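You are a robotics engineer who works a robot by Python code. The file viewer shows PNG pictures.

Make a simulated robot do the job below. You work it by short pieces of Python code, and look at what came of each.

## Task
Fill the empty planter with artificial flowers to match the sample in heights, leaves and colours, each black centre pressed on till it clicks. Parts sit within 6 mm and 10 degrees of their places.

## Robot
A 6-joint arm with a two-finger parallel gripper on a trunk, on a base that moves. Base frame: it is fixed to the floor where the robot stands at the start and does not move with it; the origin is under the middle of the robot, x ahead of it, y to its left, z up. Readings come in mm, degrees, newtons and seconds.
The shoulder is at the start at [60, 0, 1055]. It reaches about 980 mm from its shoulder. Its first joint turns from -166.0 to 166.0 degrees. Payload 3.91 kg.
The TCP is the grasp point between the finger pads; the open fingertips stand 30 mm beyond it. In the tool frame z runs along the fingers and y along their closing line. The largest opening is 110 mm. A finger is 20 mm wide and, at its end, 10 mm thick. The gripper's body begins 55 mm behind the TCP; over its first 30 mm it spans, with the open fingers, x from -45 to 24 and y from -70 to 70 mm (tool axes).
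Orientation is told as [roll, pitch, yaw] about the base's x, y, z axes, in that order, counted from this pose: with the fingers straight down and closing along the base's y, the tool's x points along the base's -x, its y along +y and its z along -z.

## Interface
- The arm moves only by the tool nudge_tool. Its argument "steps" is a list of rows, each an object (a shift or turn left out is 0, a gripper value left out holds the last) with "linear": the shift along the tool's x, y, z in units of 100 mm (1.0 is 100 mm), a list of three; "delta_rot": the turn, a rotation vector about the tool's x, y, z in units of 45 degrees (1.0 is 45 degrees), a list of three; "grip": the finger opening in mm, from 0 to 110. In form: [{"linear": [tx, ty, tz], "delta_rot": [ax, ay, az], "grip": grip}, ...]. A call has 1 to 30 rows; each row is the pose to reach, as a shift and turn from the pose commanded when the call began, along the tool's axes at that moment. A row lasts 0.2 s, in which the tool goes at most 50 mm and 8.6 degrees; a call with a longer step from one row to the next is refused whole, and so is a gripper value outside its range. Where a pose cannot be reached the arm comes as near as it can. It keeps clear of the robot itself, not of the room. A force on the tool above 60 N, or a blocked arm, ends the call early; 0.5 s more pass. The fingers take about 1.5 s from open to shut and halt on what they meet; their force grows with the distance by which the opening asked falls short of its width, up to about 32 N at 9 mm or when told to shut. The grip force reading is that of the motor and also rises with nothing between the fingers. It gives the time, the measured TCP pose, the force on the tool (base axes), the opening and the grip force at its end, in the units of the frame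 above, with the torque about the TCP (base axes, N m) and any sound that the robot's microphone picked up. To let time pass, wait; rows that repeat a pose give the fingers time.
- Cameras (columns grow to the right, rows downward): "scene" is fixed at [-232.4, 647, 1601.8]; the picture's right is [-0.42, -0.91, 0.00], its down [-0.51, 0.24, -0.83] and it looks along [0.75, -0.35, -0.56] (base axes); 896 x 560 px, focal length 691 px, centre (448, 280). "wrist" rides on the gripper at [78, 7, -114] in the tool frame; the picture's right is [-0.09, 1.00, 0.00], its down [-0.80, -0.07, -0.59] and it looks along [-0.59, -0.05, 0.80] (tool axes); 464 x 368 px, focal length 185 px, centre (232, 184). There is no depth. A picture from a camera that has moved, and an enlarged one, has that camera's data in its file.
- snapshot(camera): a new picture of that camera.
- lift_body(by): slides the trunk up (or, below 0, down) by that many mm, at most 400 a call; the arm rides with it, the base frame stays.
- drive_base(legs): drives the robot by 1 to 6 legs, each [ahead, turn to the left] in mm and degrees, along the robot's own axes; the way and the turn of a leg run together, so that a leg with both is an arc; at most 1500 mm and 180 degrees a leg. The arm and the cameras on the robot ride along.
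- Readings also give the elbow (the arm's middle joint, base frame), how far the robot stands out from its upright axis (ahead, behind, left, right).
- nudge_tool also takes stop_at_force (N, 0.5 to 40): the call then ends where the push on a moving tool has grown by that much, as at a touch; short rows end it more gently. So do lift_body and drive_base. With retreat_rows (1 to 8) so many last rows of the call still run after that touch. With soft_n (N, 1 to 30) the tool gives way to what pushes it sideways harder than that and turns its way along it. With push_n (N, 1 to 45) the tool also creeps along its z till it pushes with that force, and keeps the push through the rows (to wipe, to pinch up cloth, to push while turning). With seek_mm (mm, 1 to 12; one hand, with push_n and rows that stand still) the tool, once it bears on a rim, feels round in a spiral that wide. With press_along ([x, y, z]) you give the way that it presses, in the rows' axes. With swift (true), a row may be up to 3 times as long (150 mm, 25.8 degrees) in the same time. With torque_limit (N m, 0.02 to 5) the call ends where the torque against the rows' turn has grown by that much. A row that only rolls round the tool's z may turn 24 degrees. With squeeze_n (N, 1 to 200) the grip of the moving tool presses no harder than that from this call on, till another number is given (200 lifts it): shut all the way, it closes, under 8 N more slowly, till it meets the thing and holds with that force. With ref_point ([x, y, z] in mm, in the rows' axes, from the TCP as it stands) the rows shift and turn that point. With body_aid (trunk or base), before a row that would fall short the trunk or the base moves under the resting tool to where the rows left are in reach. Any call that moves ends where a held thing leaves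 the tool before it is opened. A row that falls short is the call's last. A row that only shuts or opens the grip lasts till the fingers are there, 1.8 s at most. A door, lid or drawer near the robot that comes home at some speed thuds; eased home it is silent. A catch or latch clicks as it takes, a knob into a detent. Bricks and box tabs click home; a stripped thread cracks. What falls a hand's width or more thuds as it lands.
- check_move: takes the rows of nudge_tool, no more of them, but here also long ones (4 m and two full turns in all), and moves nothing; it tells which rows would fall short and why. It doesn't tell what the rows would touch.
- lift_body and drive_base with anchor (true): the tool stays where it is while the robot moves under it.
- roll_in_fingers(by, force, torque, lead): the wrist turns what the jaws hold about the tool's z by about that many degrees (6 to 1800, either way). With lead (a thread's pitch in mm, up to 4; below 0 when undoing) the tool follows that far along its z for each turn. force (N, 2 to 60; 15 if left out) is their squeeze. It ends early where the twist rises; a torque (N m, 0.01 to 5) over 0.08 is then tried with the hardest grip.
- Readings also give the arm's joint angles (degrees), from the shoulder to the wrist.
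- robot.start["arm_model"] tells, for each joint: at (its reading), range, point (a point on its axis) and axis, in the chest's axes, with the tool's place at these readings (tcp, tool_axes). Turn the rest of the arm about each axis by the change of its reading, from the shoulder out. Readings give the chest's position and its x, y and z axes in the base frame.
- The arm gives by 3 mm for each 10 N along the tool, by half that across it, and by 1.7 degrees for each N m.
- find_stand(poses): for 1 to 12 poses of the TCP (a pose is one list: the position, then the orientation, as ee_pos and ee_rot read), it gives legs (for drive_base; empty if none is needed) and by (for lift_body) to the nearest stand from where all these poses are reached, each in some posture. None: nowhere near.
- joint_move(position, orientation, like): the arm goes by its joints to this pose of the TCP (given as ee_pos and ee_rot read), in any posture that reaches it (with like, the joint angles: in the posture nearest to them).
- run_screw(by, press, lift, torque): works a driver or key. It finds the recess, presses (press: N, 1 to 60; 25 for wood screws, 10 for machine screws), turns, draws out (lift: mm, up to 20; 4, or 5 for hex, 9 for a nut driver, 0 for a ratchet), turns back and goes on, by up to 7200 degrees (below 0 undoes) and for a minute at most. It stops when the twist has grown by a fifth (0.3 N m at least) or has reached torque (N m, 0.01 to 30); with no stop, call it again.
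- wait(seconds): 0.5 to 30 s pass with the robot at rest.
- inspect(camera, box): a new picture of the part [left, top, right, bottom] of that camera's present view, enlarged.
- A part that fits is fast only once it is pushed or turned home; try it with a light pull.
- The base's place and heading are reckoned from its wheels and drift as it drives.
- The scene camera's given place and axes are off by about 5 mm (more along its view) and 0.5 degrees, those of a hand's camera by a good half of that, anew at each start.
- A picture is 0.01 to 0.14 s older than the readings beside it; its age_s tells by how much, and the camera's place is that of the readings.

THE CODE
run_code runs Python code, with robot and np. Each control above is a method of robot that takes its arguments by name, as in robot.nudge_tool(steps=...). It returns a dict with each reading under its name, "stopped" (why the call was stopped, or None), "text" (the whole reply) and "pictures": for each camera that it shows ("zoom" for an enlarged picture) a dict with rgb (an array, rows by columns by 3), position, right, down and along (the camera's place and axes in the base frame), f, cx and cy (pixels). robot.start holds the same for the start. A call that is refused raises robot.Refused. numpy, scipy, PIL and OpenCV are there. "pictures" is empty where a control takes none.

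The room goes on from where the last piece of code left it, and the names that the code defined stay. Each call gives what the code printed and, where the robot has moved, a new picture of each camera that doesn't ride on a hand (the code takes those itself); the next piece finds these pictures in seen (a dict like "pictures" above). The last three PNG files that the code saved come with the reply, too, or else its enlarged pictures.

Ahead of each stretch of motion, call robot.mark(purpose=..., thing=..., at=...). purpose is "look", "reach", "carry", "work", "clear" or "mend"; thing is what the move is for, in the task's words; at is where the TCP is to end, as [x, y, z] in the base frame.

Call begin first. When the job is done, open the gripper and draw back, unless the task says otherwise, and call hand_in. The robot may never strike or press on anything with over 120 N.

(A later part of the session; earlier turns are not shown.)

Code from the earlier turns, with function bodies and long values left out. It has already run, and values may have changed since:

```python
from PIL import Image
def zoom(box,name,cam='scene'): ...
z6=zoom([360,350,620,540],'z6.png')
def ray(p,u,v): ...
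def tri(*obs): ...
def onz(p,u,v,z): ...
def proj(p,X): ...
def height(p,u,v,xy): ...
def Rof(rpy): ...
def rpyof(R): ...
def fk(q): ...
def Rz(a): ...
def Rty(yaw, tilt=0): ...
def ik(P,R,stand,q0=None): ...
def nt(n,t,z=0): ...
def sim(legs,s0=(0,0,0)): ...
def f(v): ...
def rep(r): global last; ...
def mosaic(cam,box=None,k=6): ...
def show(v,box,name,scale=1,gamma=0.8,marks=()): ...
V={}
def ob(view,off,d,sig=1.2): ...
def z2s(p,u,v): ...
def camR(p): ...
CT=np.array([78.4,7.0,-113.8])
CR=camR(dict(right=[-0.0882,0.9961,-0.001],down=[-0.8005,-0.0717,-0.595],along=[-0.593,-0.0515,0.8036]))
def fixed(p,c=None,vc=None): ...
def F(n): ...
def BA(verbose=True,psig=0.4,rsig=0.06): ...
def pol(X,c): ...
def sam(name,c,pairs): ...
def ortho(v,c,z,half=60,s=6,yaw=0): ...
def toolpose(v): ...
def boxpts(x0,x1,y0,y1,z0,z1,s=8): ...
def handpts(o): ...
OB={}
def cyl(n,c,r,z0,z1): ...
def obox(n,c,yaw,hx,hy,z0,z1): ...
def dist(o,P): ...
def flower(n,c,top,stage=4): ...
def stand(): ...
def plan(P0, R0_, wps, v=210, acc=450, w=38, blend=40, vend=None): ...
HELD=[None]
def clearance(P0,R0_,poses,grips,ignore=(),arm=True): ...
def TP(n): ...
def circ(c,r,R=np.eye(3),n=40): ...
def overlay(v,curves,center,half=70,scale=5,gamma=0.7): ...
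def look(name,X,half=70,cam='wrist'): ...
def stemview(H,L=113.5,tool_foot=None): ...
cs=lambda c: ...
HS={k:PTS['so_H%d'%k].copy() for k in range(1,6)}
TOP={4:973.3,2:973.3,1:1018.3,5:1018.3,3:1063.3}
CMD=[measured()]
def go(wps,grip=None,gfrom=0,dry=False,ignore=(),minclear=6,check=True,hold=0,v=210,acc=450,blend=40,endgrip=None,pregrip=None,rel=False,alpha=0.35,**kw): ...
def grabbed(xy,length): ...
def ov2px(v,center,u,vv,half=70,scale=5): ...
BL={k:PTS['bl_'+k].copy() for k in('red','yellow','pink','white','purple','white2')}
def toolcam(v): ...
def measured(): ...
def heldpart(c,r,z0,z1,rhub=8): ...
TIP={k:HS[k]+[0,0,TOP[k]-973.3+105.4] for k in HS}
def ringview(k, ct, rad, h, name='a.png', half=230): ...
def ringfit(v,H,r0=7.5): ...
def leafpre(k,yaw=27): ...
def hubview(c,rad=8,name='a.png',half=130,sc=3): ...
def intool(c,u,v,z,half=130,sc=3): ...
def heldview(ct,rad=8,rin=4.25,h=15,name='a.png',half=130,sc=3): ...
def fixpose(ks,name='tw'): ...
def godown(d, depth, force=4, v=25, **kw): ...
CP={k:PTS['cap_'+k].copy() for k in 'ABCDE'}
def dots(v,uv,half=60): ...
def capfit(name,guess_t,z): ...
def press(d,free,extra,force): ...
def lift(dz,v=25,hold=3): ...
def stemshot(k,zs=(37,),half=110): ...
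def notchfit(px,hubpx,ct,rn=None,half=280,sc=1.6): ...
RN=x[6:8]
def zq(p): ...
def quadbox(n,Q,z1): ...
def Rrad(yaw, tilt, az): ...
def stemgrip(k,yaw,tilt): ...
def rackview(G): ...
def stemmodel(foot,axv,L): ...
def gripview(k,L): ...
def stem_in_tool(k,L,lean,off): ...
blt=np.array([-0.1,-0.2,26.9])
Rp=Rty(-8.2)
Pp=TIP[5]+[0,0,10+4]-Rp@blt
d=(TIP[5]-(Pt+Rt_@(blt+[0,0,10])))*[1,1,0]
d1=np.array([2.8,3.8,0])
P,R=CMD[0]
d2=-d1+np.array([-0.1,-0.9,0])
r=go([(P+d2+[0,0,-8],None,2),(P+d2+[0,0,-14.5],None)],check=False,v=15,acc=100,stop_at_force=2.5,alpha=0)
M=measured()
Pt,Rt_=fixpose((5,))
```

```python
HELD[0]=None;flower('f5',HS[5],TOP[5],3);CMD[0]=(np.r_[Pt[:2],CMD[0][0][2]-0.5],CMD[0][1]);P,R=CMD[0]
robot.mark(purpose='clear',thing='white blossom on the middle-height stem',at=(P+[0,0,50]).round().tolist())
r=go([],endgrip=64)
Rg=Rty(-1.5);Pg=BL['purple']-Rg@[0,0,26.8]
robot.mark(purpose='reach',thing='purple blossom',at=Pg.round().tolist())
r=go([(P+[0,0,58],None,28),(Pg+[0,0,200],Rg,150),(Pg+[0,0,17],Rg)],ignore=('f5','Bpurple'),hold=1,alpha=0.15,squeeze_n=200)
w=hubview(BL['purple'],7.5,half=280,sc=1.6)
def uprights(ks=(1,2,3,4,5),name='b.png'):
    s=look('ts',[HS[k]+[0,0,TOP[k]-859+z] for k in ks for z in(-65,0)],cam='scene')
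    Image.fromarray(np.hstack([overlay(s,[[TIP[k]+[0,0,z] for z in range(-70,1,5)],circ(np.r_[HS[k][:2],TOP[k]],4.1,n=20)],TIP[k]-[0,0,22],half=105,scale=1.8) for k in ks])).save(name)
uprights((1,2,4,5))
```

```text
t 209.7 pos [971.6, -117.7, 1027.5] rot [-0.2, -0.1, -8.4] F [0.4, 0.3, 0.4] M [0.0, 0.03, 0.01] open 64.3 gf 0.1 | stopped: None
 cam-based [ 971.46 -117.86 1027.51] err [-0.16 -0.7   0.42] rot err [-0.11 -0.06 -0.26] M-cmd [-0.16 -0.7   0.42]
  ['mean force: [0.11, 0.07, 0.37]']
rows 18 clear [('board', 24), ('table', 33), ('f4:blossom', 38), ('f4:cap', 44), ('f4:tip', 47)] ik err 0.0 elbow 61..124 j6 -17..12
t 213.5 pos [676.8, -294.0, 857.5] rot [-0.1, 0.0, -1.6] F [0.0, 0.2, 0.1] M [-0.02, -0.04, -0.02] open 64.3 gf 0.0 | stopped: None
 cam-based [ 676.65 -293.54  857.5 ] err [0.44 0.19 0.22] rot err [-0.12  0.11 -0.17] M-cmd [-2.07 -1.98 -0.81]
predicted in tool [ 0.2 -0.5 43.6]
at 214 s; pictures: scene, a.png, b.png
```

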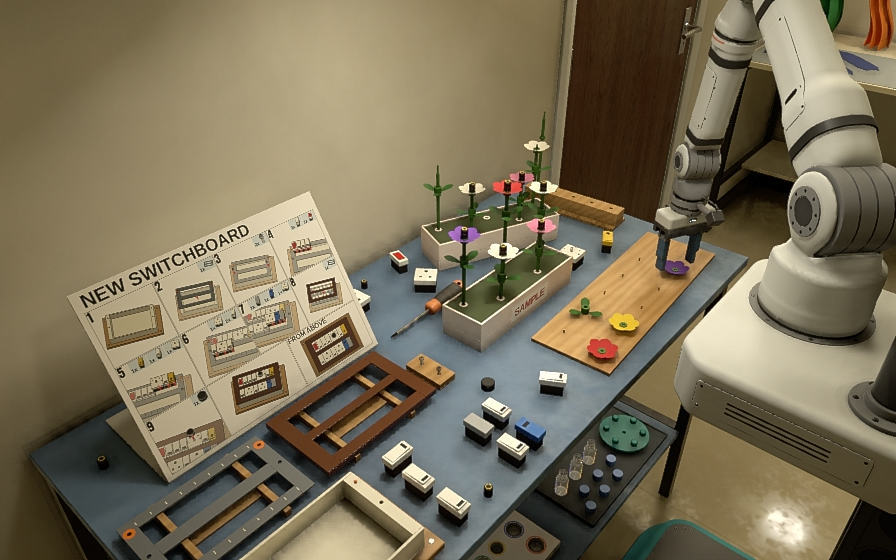

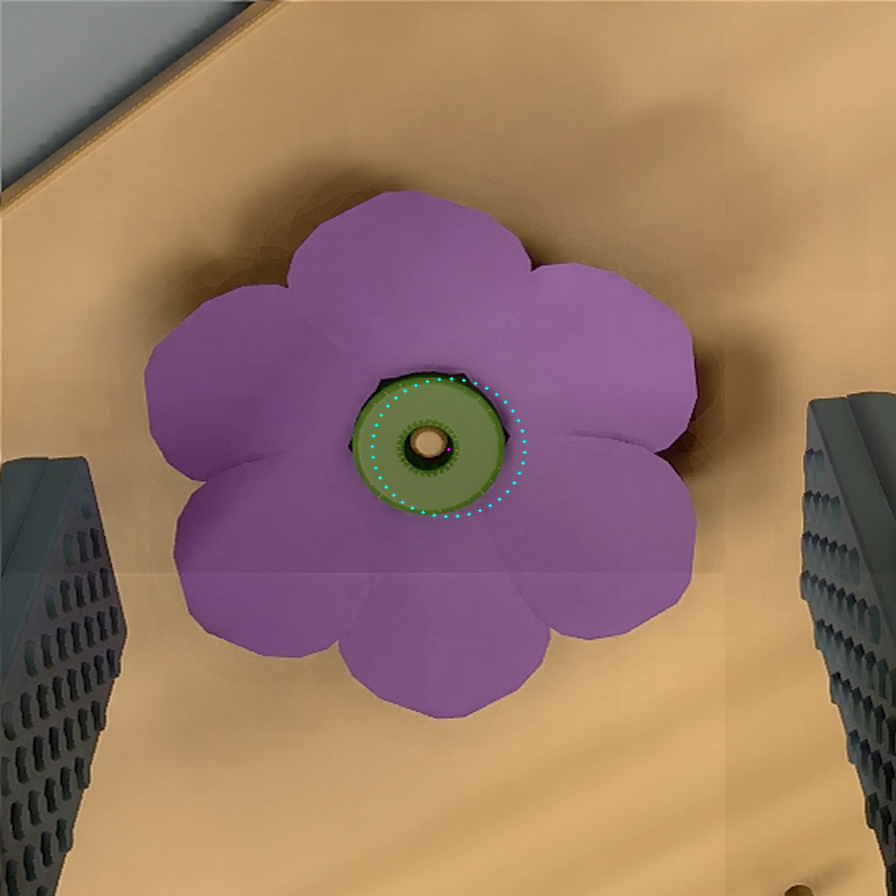

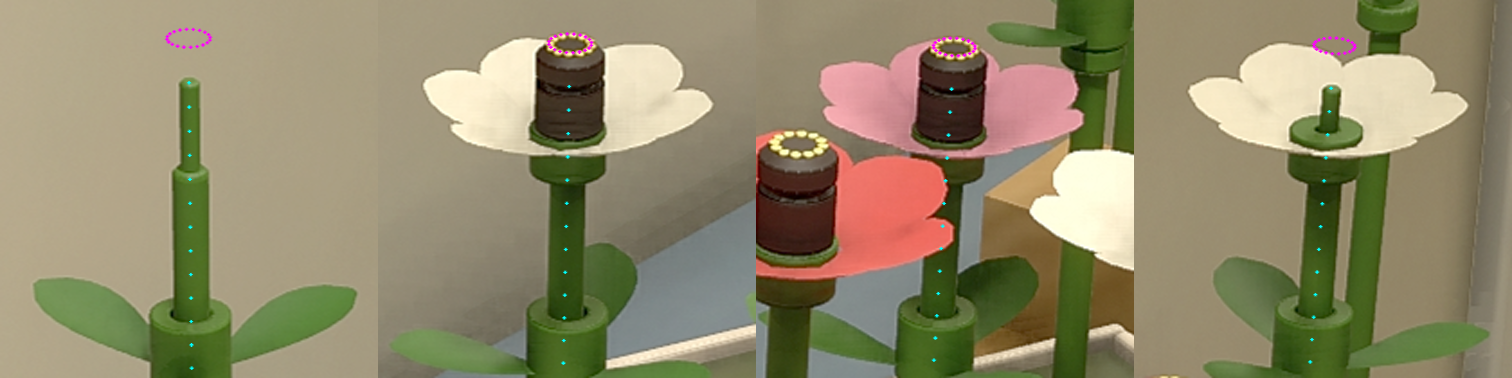

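```python
print(np.abs(CMD[0][1]@CMD[0][1].T-np.eye(3)).max())
def orth(R): U,_,Vt=np.linalg.svd(R);return U@Vt
_go=go
def go(*a,**k):
    CMD[0]=(CMD[0][0],orth(CMD[0][1]));r=_go(*a,**k);CMD[0]=(CMD[0][0],orth(CMD[0][1]));return r
ht=intool(BL['purple'],428,448,43.7,280,1.6);print(ht)
M=measured();R=orth(0.5*(orth(CMD[0][1])+M[1]));CMD[0]=(np.r_[(BL['purple']-R@ht)[:2],M[0][2]],R);P,R=CMD[0];print(P,rpyof(R))
blt=np.array([-0.2,-0.15,26.9]);dd=R@(ht-blt)
r=go([(P+dd*[1,1,0.4],None,3),(P+dd,None)],check=False,v=50,acc=200,hold=1,endgrip=0,squeeze_n=10,alpha=0.1)
heldview(blt,7.5,2.4,10,half=280,sc=1.6)
```

```text
0.023244142176214178
[ 0.5 -2.5 43.7]
[ 676.8 -291.2  857.5] [-0.1  0.1 -1.6]
t 216.0 pos [677.0, -295.8, 841.1] rot [-0.1, 0.0, -1.6] F [0.6, -0.1, 0.3] M [0.01, 0.01, 0.05] open 49.3 gf 8.6 | stopped: None
 cam-based [ 676.79 -295.45  841.73] err [ 0.75 -1.9   1.02] rot err [-0.05 -0.02 -0.12] M-cmd [ 0.67 -1.71  0.92]
  ['mean force: [-0.09, 0.38, -0.02]']
at 216 s; pictures: scene, a.png
```

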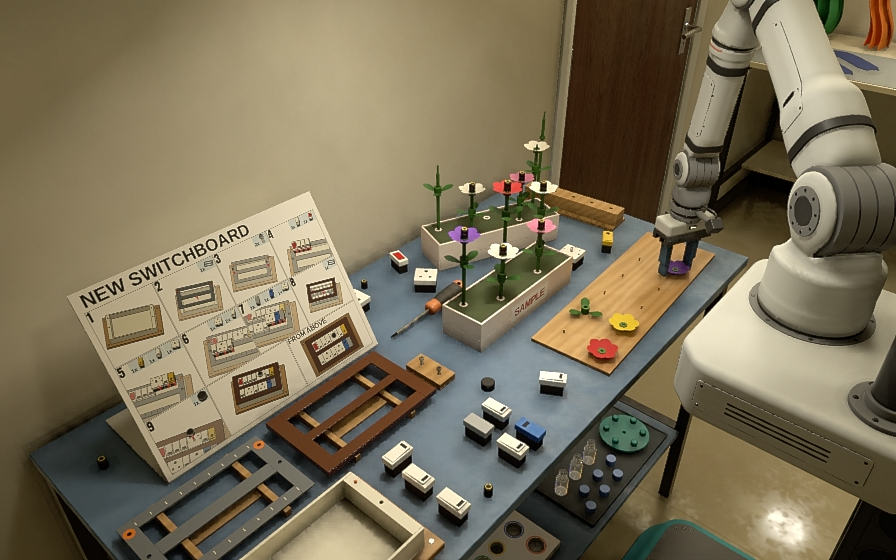

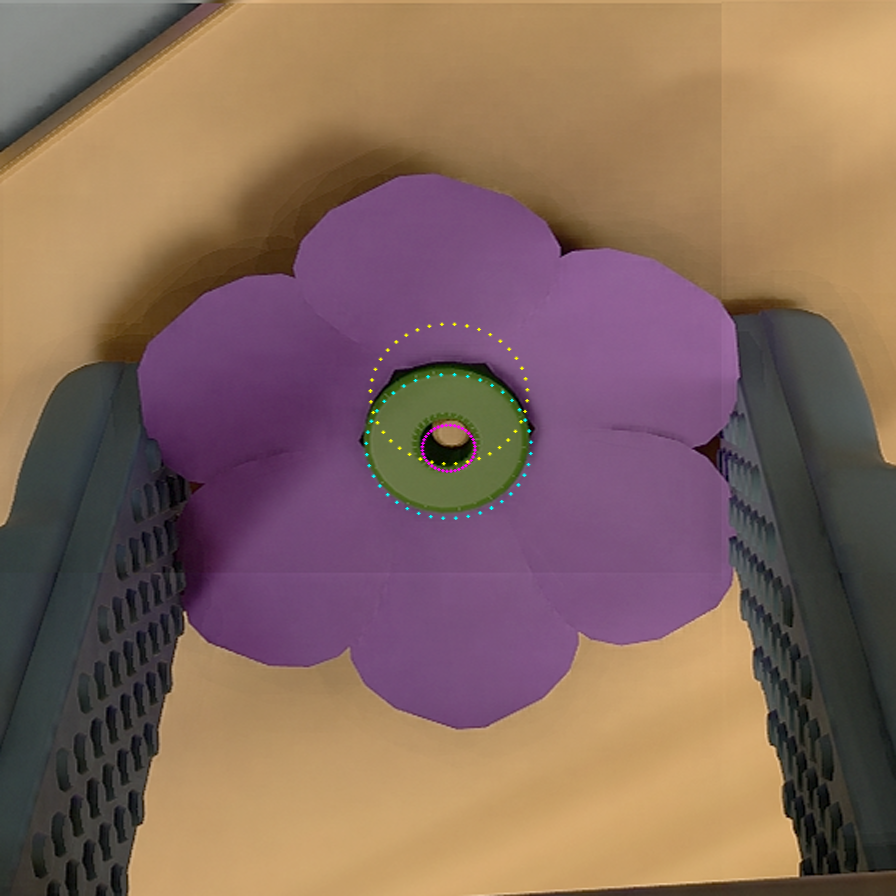

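```python
x=notchfit([(296,277),(561,256),(696,449),(578,632),(350,647),(203,482)],(447,441),blt,RN)
blt=x[:3];HELD[0]=heldpart(blt,29,-6,10);del OB['Bpurple']
P=CMD[0][0]
Rp=Rty(33.3);Pp=TIP[1]+[0,0,10+4]-Rp@blt
robot.mark(purpose='carry',thing='purple blossom onto its stem',at=(HS[1]+[0,0,141.4]-Rp@blt).round().tolist())
r=go([(P+[0,0,140],None,110),(np.array([800,-130,1105]),Rty(15),120),(Pp+[0,0,52],Rp,40),(Pp,Rp)],ignore=('board','f1','table'),hold=1,alpha=0.1,minclear=15)
bot=ringview(1,blt,7.5,10)
Pt,Rt_=fixpose((1,));d=(TIP[1]-(Pt+Rt_@(blt+[0,0,10])))*[1,1,0];print('correction',np.round(d,2),'cmd',np.round(CMD[0][0]-Pt,2))
```

```text
[-0.44, -0.28, 28.67, -0.13, -0.37, 0.35] rms 0.36
rows 21 clear [('peg', 49), ('wall', 52), ('arm>wall', 54), ('s_white2:cap', 59), ('f2:blossom', 60)] ik err 0.0 elbow 41..124 j6 -16..-10
t 220.6 pos [961.9, 120.4, 1054.2] rot [0.1, 0.2, 33.3] F [-0.2, -0.2, 0.2] M [-0.03, 0.02, -0.03] open 49.3 gf 8.4 | stopped: None
 cam-based [ 961.5   121.08 1053.81] err [ 0.58 -2.    1.95] rot err [-0.11  0.2   0.03] M-cmd [ 0.52 -1.8   1.75]
bottom - tip [ 0.4 -2.1  6. ]
[([-0.31, -0.58], 54)]
correction [-0.4  1.  -0. ] cmd [-0.5  0.7 -1. ]
at 221 s; pictures: scene, a.png
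```

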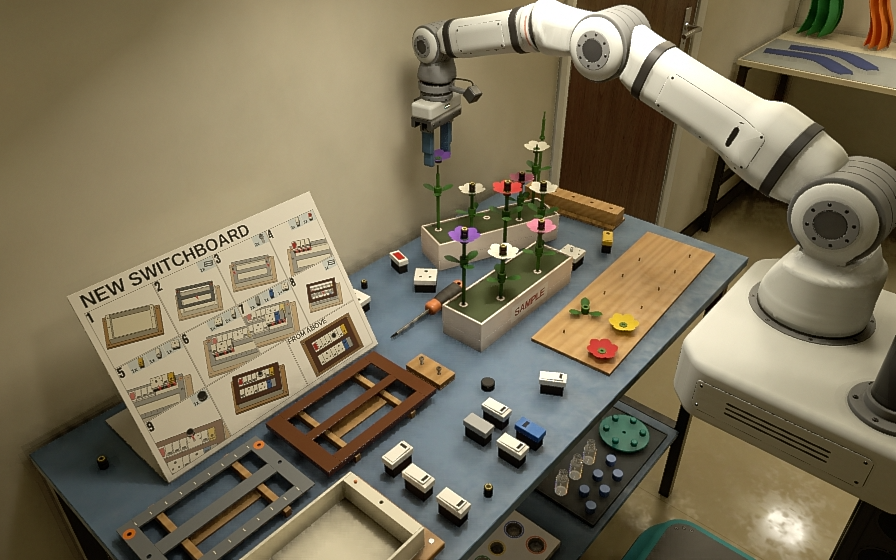

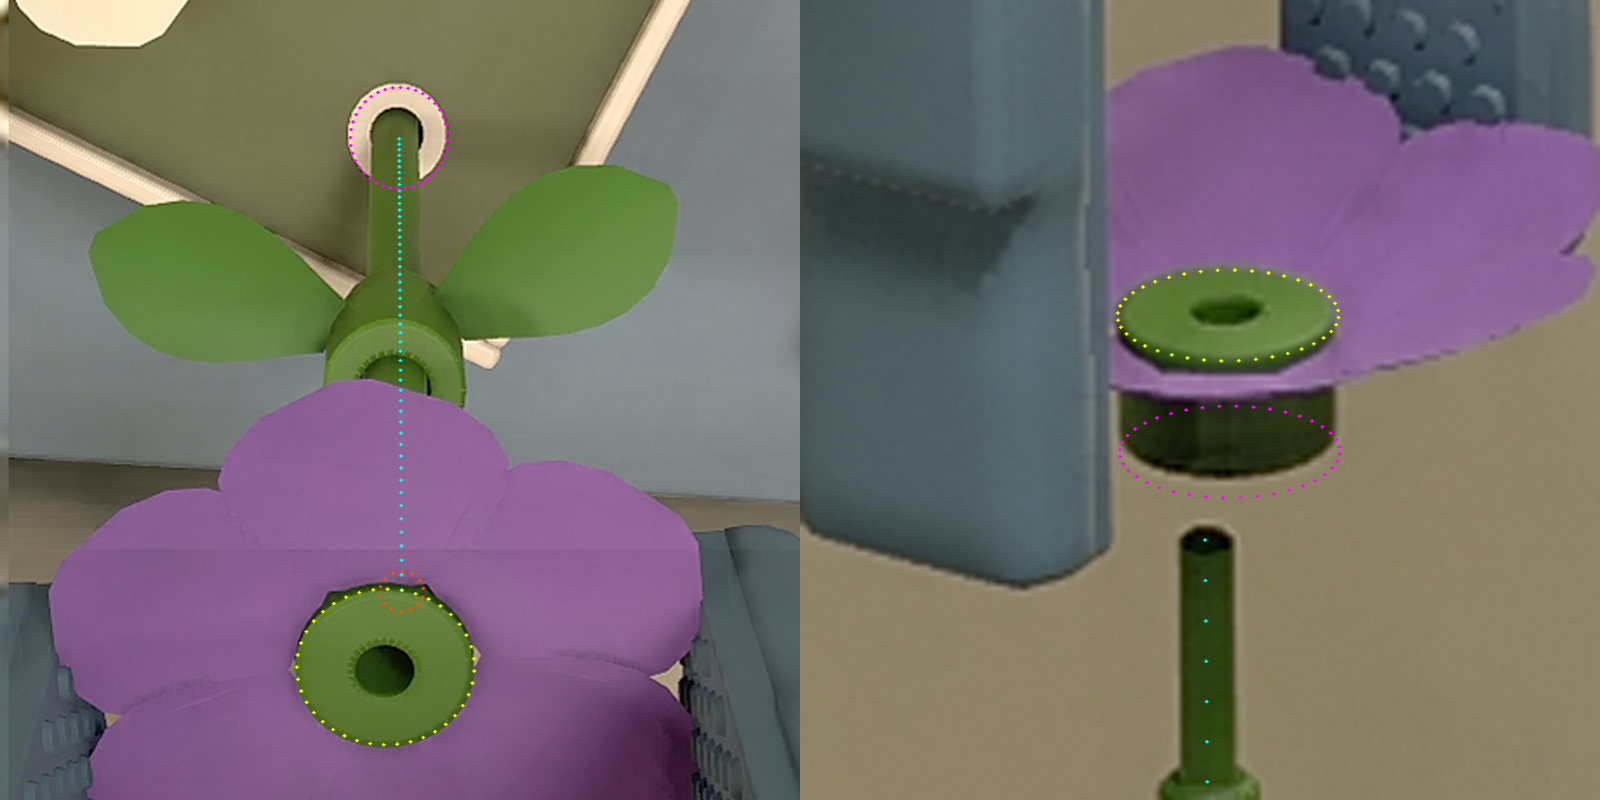

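```python
d=np.array([0.3,1.45,0]);blt=np.array([0.1,-0.28,27.6]);CMD[0]=(np.r_[(TIP[1]-d-Rp@(blt+[0,0,10]))[:2],CMD[0][0][2]+1.2],CMD[0][1])
r=godown(d,27.5,force=2.5,v=20)
P,R=measured();print('hub top above soil',P+R@blt-HS[1])
heldview(blt,7.5,2.4,10,half=280,sc=1.6)
```

```text
t 223.0 pos [960.7, 123.6, 1027.5] rot [0.1, 0.1, 33.3] F [-0.4, 0.2, 1.7] M [-0.02, -0.02, 0.0] open 49.3 gf 7.8 | stopped: stopped in row 8: the force on the tool changed by as much as was asked; the commanded pose now lies on the row's line, as far along as the tool got
 cam-based [ 961.76  123.17 1027.96] err [ 0.38 -0.21  2.21] rot err [-0.05  0.08  0.08] M-cmd [0. 0. 0.]
  ["stopped in row 8: the force on the tool changed by as much as was asked; the commanded pose now lies on the row's line, as far along as the tool got"]
hub top above soil [  0.3  -0.2 141.6]
at 223 s; pictures: scene, a.png
```

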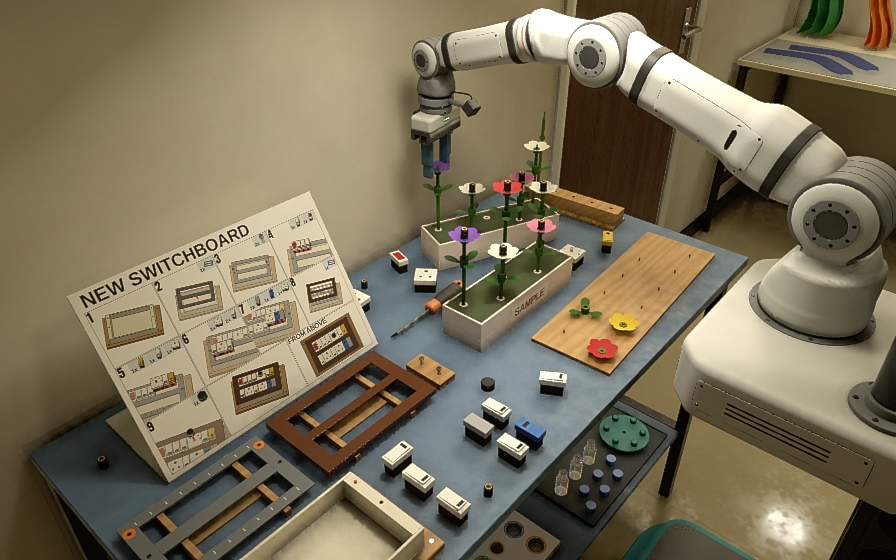

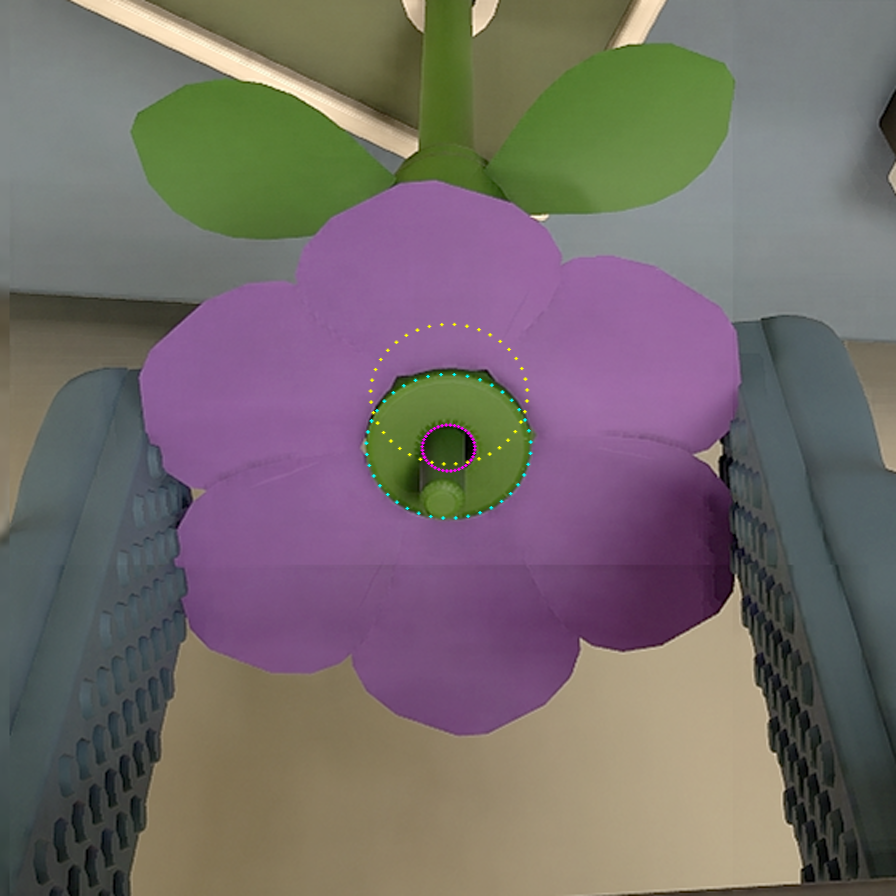

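```python
LT=[np.eye(3)]
def settilt(t): LT[0]=Rty(0,0).T@Rty(0,t)
def toolcam(v):
    L=LT[0];q=L@CR
    return fixed(dict(v,position=L@CT,right=q[:,0],down=q[:,1],along=q[:,2],cam='wrist'))
def heldview(ct,rad=8,rin=4.25,h=15,name='a.png',half=130,sc=3):
    P,R=measured();w=look('tw',[P+R@LT[0].T@ct],half=half);tc=toolcam(V['tw'])
    Image.fromarray(overlay(tc,[circ(ct,rad),circ(ct,rin),circ(ct+[0,0,h],rad)],ct,half=half,scale=sc)).save(name)
HELD[0]=None;flower('f1',HS[1],TOP[1],3);P,R=CMD[0]
robot.mark(purpose='clear',thing='purple blossom on its stem',at=(P+[0,0,50]).round().tolist())
r=go([],endgrip=60)
settilt(14);capl=LT[0]@np.array([2.76,-0.35,23.0]);print(capl)
Rg=Rty(33,14);Pg=CP['C']-Rty(33)@capl
robot.mark(purpose='reach',thing='black centre for the purple flower',at=Pg.round().tolist())
wp=[(P+[0,0,55],None,28),(np.array([905,270,1040]),Rg,100),(Pg+[0,0,120],Rg,50),(Pg+[0,0,34],Rg)]
r=go(wp,ignore=('f1','capC'),hold=1,alpha=0.15,grip=22,gfrom=4,squeeze_n=200,minclear=12)
w=look('tw',[CP['C']],half=250);P,R=measured();g=LT[0]@R.T@(CP['C']-P);print(g)
Image.fromarray(overlay(w,[circ(CP['C'],4.1)],CP['C'],half=260,scale=1.7)).save('a.png')
ht,rr=capfit('tw',g,g[2])
```

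```text
t 223.5 pos [961.5, 122.3, 1027.2] rot [0.1, 0.2, 33.4] F [0.6, 0.3, -0.4] M [0.0, 0.01, 0.0] open 60.2 gf 0.1 | stopped: None
 cam-based [ 960.96  122.24 1027.04] err [-0.42 -1.14 -0.41] rot err [-0.12  0.16  0.06] M-cmd [-0.42 -1.14 -0.41]
  ['mean force: [-0.12, -0.04, 0.3]']
[-2.9 -0.3 23. ]
rows 15 clear [('socket2', 33), ('sign:4', 37), ('sign:3', 37), ('sign:5', 38), ('sign:6', 39)] ik err 0.0 elbow 41..54 j6 -11..5
t 226.8 pos [900.7, 313.5, 871.3] rot [0.0, -14.0, 33.2] F [-0.1, -0.6, 0.7] M [0.02, 0.01, -0.02] open 22.2 gf 0.0 | stopped: None
 cam-based [901.02 314.22 871.26] err [1.06 0.68 1.23] rot err [-0.11  0.09  0.23] M-cmd [0.9  0.58 1.05]
[-1.8 -0.3 58.2]
dots 12 centre [-4.73, -1.0] r 4.108 res 0.05
at 227 s; pictures: scene, a.png
```

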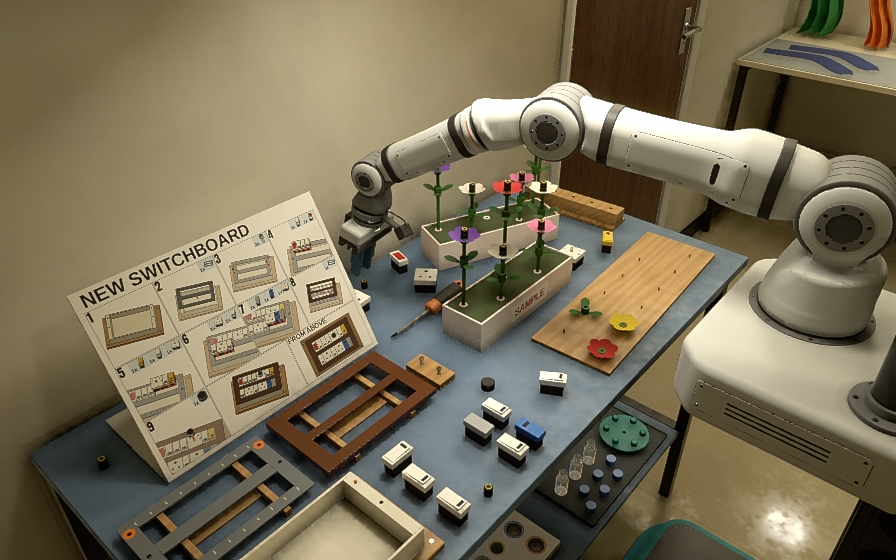

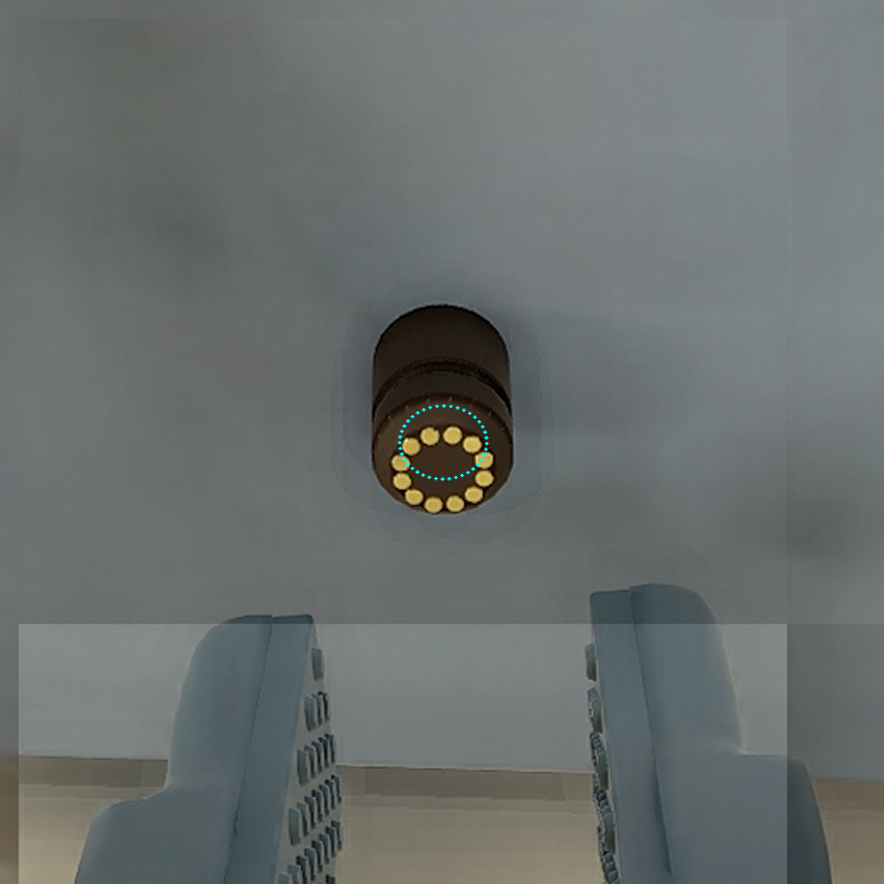

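```python
ht,rr=capfit('tw',g,57.0)
P,R=CMD[0];Rl=R@LT[0].T;dd=Rl@(ht-capl)
r=go([(P+dd*[1,1,0.3],None,5),(P+dd,None)],ignore=('table','capC'),v=70,acc=250,hold=1,endgrip=0,squeeze_n=12,alpha=0.1)
heldview(capl,6.8,4.1,17.3);ct,rr=capfit('tw',capl,23.0);print(measured()[0][2]-CP['C'][2])
```

```text
dots 12 centre [-3.83, -0.93] r 4.075 res 0.05
rows 6 clear [('socket2', 24), ('sign:3', 37), ('sign:4', 37), ('sign:2', 37), ('sign:5', 38)] ik err 0.0 elbow 39..42 j6 5..5
t 230.0 pos [901.5, 313.9, 836.8] rot [0.3, -14.2, 33.2] F [0.7, 0.5, 0.7] M [-0.03, -0.03, 0.0] open 12.9 gf 9.5 | stopped: None
 cam-based [901.35 313.25 836.75] err [ 0.14 -0.41  0.56] rot err [0.34 0.04 0.16] M-cmd [ 0.12 -0.37  0.5 ]
  ['mean force: [-0.03, 0.16, -0.02]']
dots 12 centre [-3.85, -0.33] r 4.103 res 0.15
23.708971864551927
at 230 s; pictures: scene, a.png
```

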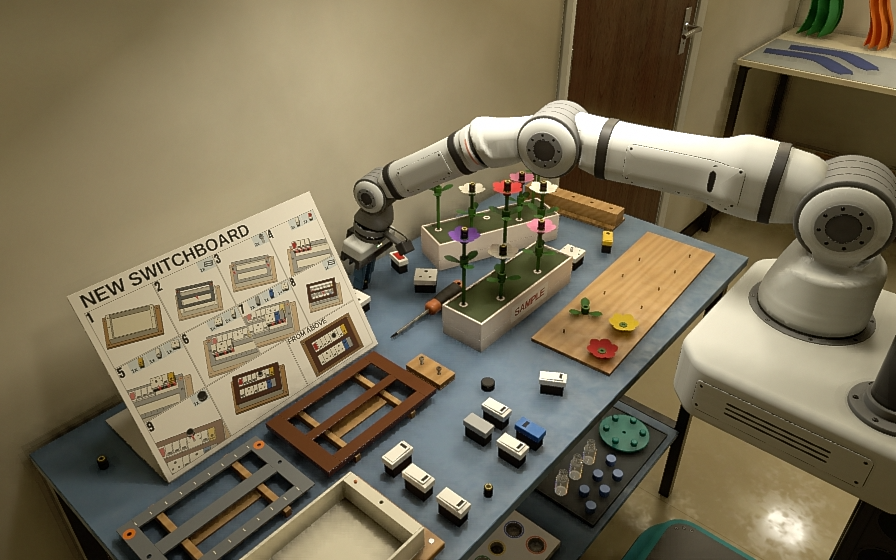

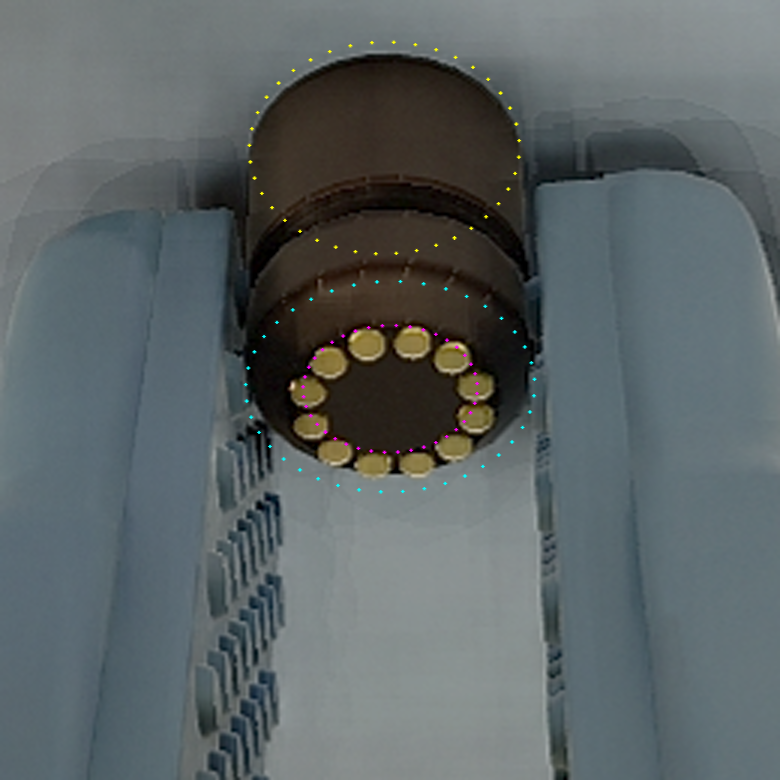

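```python
def ringview(k,ct,rad,h,name='a.png',half=230):
    H=HS[k];w=look('tw',[TIP[k],H],half=120);s=look('ts',[TIP[k]+[0,0,10]],cam='scene');P,R=measured();R=R@LT[0].T
    top=P+R@ct;bot=P+R@(ct+[0,0,h]);print('bottom - tip',np.round(bot-TIP[k],2))
    Pw,Rw=toolpose(V['tw']);Rw=Rw@LT[0].T
    a=overlay(w,[[H+[0,0,z] for z in np.arange(0,TIP[k][2]-H[2]+.1,3)],circ(H,7.5),circ(Pw+Rw@ct,rad),circ(TIP[k],2,n=14),circ(TIP[k]-[0,0,9],7.5)],(TIP[k]*.8+H*.2),half=half,scale=800/(2*half))
    b=overlay(s,[[TIP[k]-[0,0,z] for z in range(0,30,3)],circ(bot,rad),circ(top,rad)],TIP[k]+[0,0,10],half=80,scale=5)
    Image.fromarray(np.hstack([a[:800],b[:800]])).save(name);return bot
capl=np.array([-3.85,-0.33,23.0]);HELD[0]=heldpart(capl,7,0,17.3,7)@LT[0];del OB['capC']
P=CMD[0][0]
Rl=Rty(33);Rp=Rty(33,14);Pp=TIP[1]+[0,0,17.3+4]-Rl@capl
robot.mark(purpose='carry',thing='black centre onto the purple flower',at=(HS[1]+[0,0,159.3]-Rl@capl).round().tolist())
r=go([(P+[0,0,130],None,60),(np.array([905,260,1095]),Rp,100),(Pp+[0,0,42],Rp,36),(Pp,Rp)],ignore=('table',),minclear=3,hold=1,alpha=0.1)
bot=ringview(1,capl,6.8,17.3)
Pt,Rt_=fixpose((1,));d=(TIP[1]-(Pt+Rt_@LT[0].T@(capl+[0,0,17.3])))*[1,1,0];print('correction',np.round(d,2),'cmd',np.round(CMD[0][0]-Pt,2))
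```

```text
rows 15 clear [('f1:blossom', 4), ('f1:tip', 4), ('f1:stem', 19), ('socket2', 29), ('sign:3', 37)] ik err 0.0 elbow 40..64 j6 -14..5
t 233.5 pos [957.5, 120.6, 1052.4] rot [-0.2, -14.3, 33.1] F [1.1, -0.4, -0.2] M [-0.03, 0.02, 0.0] open 12.9 gf 9.7 | stopped: None
 cam-based [ 957.74  120.49 1053.09] err [-0.31 -0.78 -0.4 ] rot err [-0.05 -0.39 -0.05] M-cmd [-0.27 -0.7  -0.36]
bottom - tip [-0.  -0.8  3.6]
[([1.04, 0.12], 54)]
correction [ 0.9  1.  -0. ] cmd [1.1 0.9 0.2]
at 233 s; pictures: scene, a.png
```

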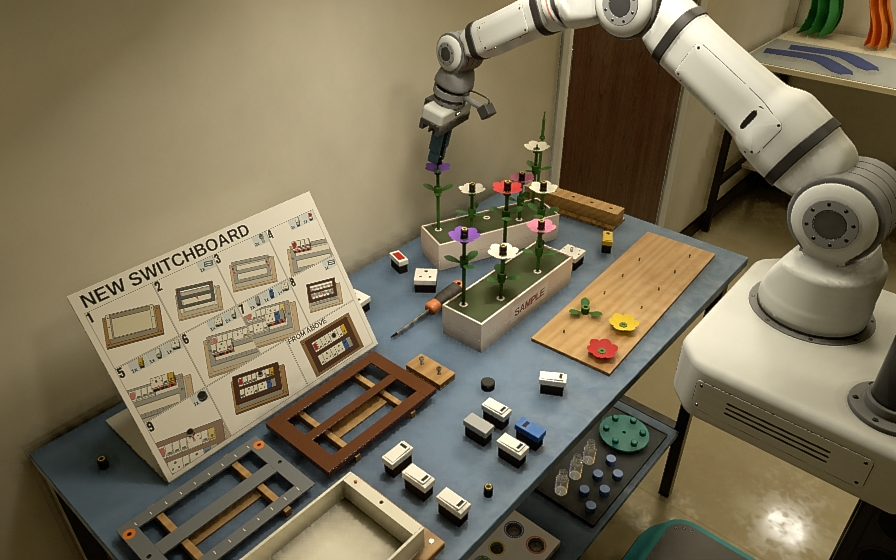

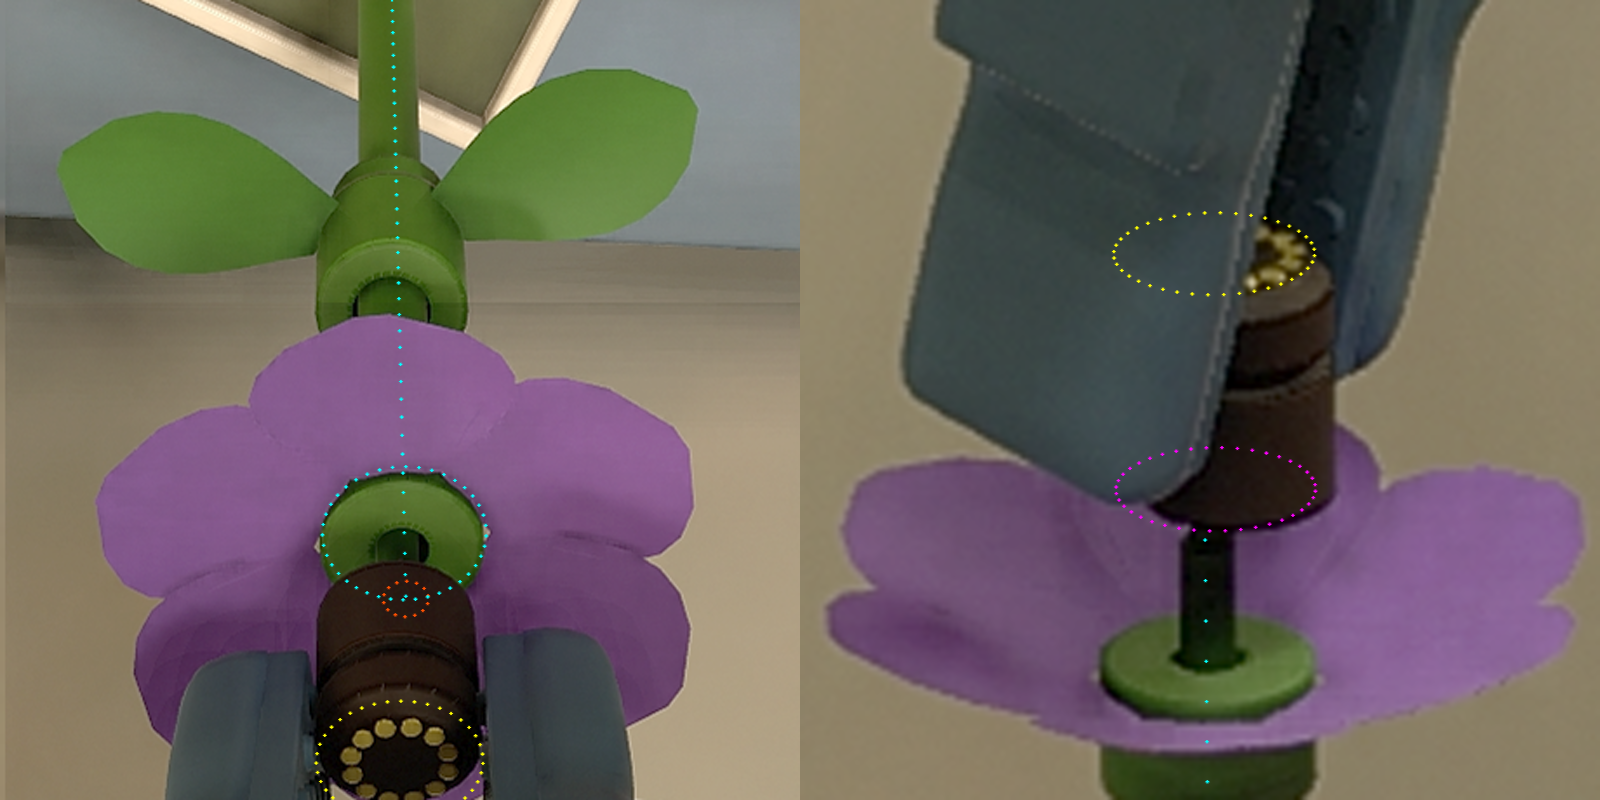

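```python
capl=np.array([-3.1,-0.33,22.1]);d=np.array([1.5,1.35,0]);CMD[0]=(np.r_[(TIP[1]-d-Rl@(capl+[0,0,17.3]))[:2],CMD[0][0][2]-0.5],CMD[0][1])
robot.mark(purpose='work',thing='black centre of the purple flower, pressed on till it clicks',at=(HS[1]+[0,0,159.3]-Rl@capl).round().tolist())
r=godown(d,16.5,force=4,v=15)
P,R=measured();print('cap top above soil',P+R@LT[0].T@capl-HS[1])
bot=ringview(1,capl,6.8,17.3)
```

```text
t 235.6 pos [958.6, 121.9, 1040.6] rot [-0.2, -14.3, 33.1] F [0.6, -0.4, 1.9] M [0.0, 0.01, 0.01] open 12.9 gf 9.4 | stopped: stopped in row 7: the force on the tool changed by as much as was asked; the commanded pose now lies on the row's line, as far along as the tool got
 cam-based [ 958.53  121.68 1040.23] err [-0.14 -0.    3.78] rot err [-0.13 -0.35 -0.01] M-cmd [0. 0. 0.]
  ['heard: snap', "stopped in row 7: the force on the tool changed by as much as was asked; the commanded pose now lies on the row's line, as far along as the tool got"]
cap top above soil [  0.   -0.1 159.4]
bottom - tip [ 0.1 -0.1 -8.3]
at 236 s; pictures: scene, a.png
```

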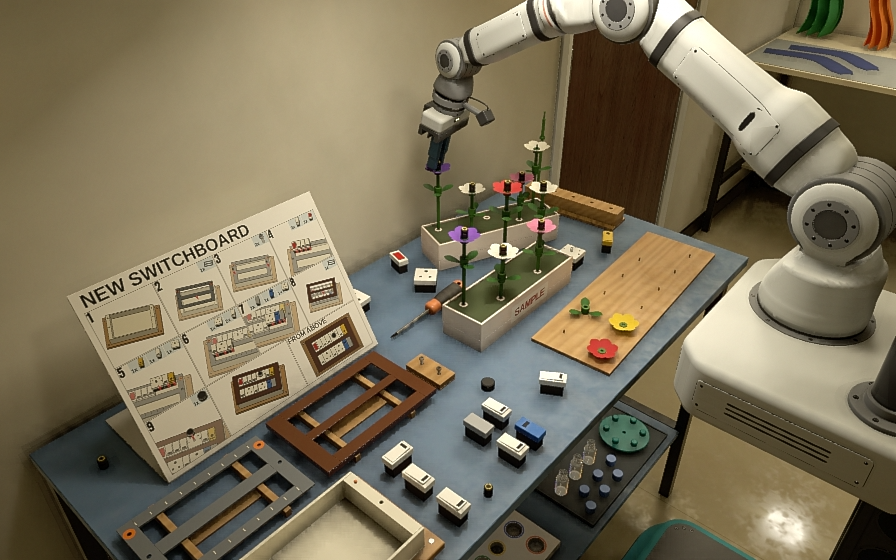

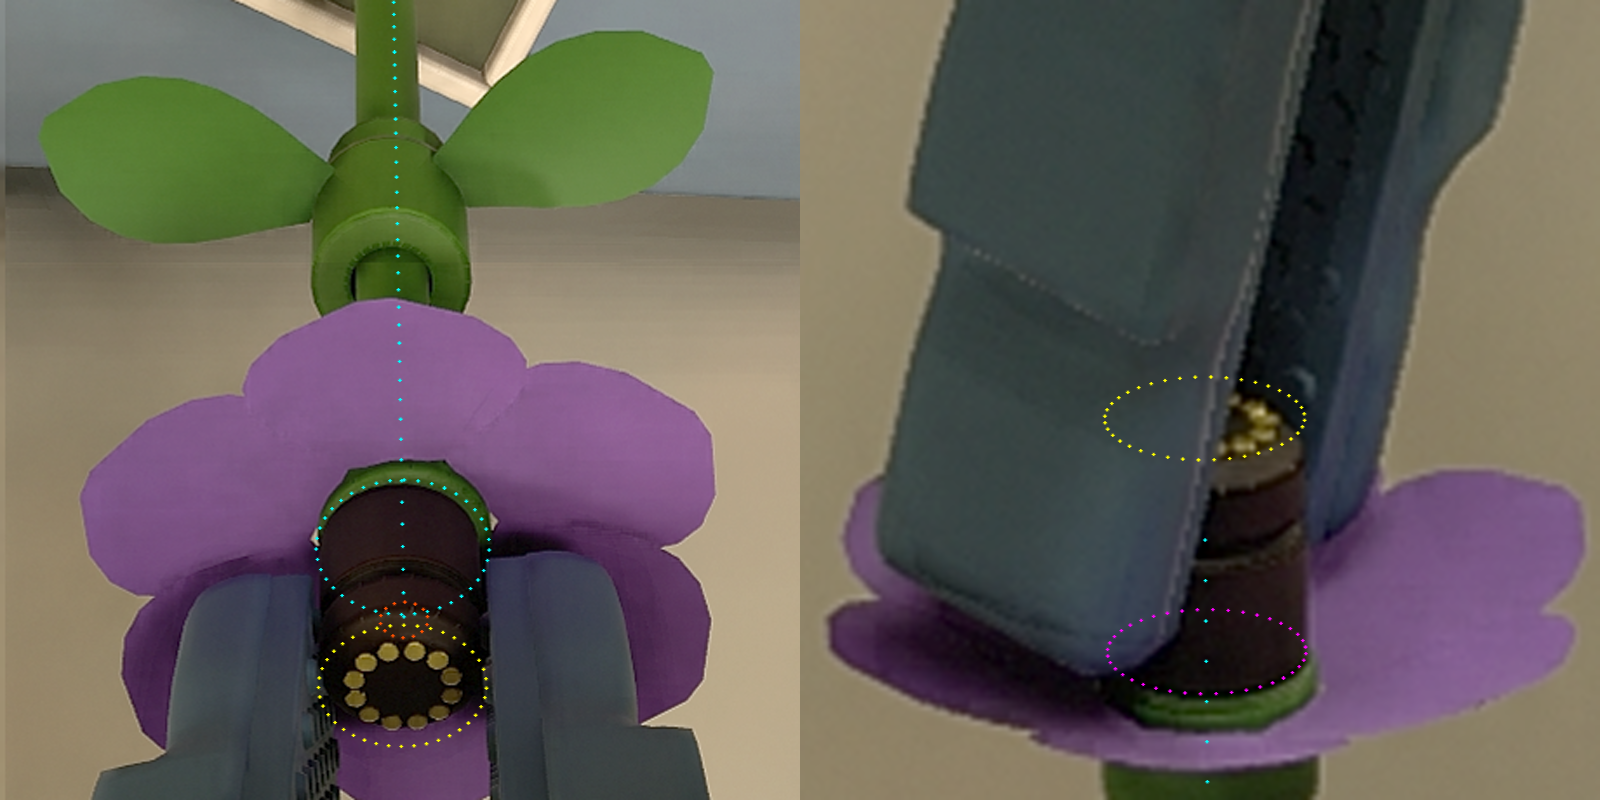

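```python
robot.mark(purpose='work',thing='black centre of the purple flower, light pull to check',at=(HS[1]+[0,0,162.3]-Rl@capl).round().tolist())
a=stemshot(1)
r=lift(3.3,v=10,hold=2)
b=stemshot(1);Image.fromarray(np.hstack([a,b])).save('a.png')
```

```text
t 236.6 pos [959.4, 122.5, 1042.4] rot [0.1, -14.1, 33.0] F [0.7, -1.1, -0.1] M [0.02, 0.0, -0.02] open 12.9 gf 9.5 | stopped: None
 cmd z 1042.96 ['mean force: [-0.15, 0.1, 0.13]']
at 237 s; pictures: scene, a.png
```

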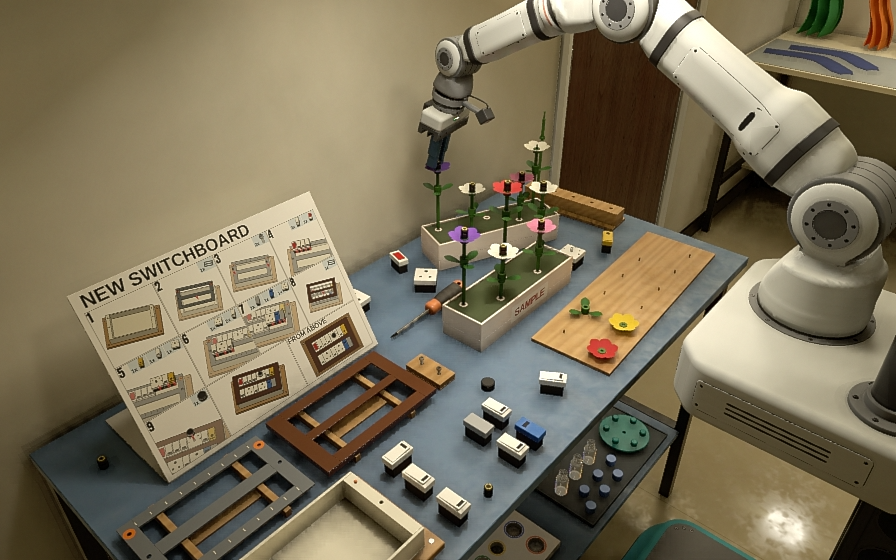

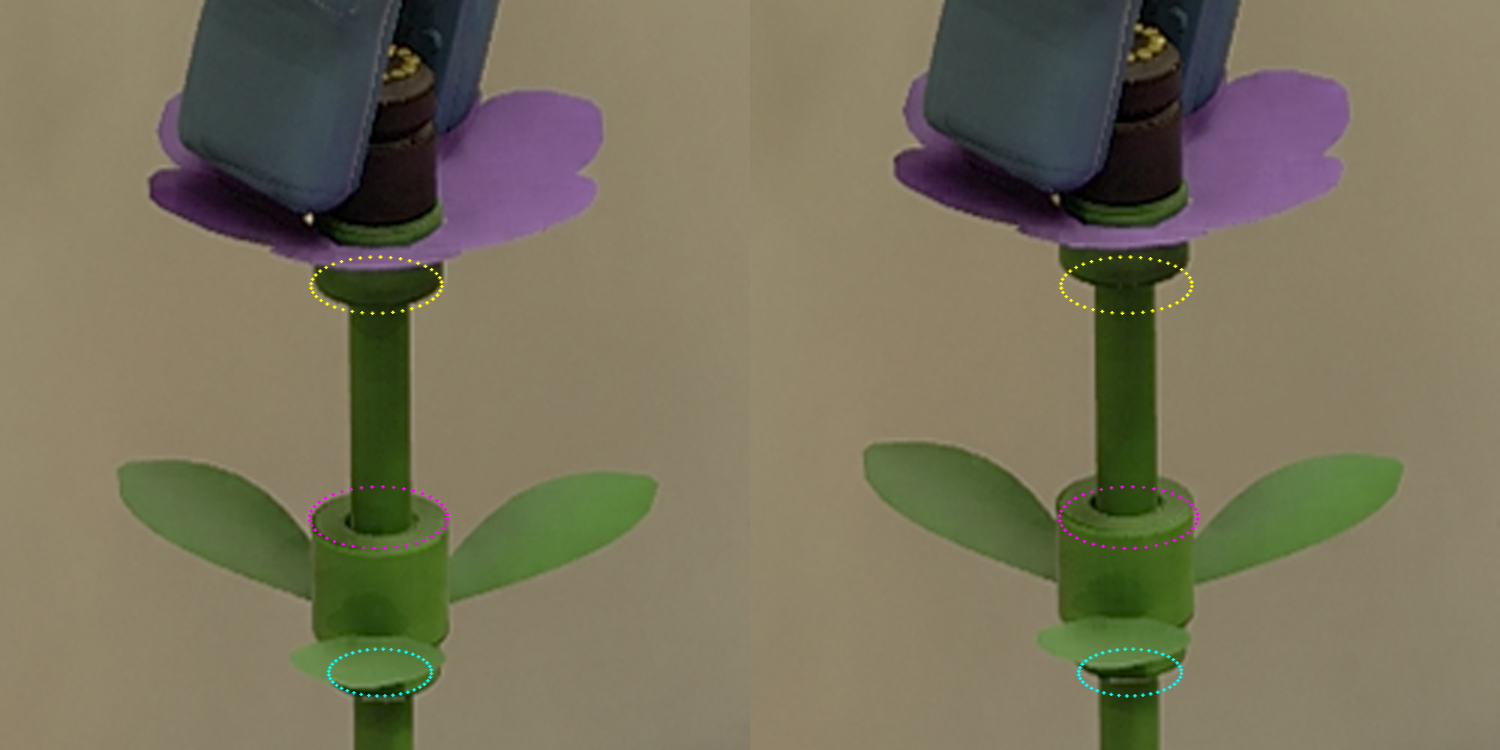

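```python
P,R=CMD[0]
robot.mark(purpose='clear',thing='purple flower',at=(P+[0,0,50]).round().tolist())
r=go([(P+[0,0,-2.0],None)],check=False,v=15,acc=100,endgrip=17.5,alpha=0)
HELD[0]=None;flower('f1',HS[1],TOP[1],4);settilt(0)
q6=zq(z6)
for n,Q in {'m1':[(291,430),(320,404),(390,455),(360,482)],'m2':[(468,265),(496,243),(563,290),(536,313)],'m3':[(521,215),(546,196),(613,238),(589,259)],'m4':[(189,358),(219,334),(286,380),(257,406)],'m5':[(594,62),(675,65),(673,92),(592,88)]}.items():
    Q=[onz(q6,*u,833) for u in Q];quadbox(n,Q,837);print(n,np.mean(Q,0))
for yw in (0,24,45,65,85):
    Rg=Rty(yw);Pg=CP['D']-Rg@[0,0,22.8];print(yw,end=' ');clearance(Pg,Rg,[(Pg,Rg)],[22],ignore=('table',))
uprights((1,2,4,5))
```

```text
t 237.5 pos [959.4, 120.3, 1041.5] rot [0.1, -14.1, 33.0] F [-0.8, -0.5, 0.2] M [-0.04, 0.0, -0.03] open 17.2 gf 0.1 | stopped: None
 cam-based [ 958.58  121.02 1042.05] err [-0.09 -0.66  1.09] rot err [ 0.09 -0.01 -0.01] M-cmd [-0.09 -0.66  1.09]
m1 [317.4 380.7 833. ]
m2 [372.9 258.7 833. ]
m3 [392.5 217.9 833. ]
m4 [376.1 407.7 833. ]
m5 [477.4 126.5 833. ]
0 rows 1 clear [('m1', 22), ('m2', 29), ('m4', 44), ('m3', 58), ('m5', 148)] ik err 0.0 elbow 110..110 j6 83..83
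24 rows 1 clear [('m1', 24), ('m2', 30), ('m4', 48), ('m3', 63), ('m5', 150)] ik err 0.0 elbow 110..110 j6 59..59
45 rows 1 clear [('m1', 22), ('m2', 29), ('m4', 57), ('m3', 61), ('arm>m1', 152)] ik err 0.0 elbow 110..110 j6 38..38
65 rows 1 clear [('m1', 24), ('m2', 32), ('m4', 61), ('m3', 65), ('arm>m1', 152)] ik err 0.0 elbow 110..110 j6 18..18
85 rows 1 clear [('m1', 30), ('m2', 38), ('m4', 60), ('m3', 75), ('arm>m1', 152)] ik err 0.0 elbow 110..110 j6 -2..-2
at 238 s; pictures: scene, b.png
```

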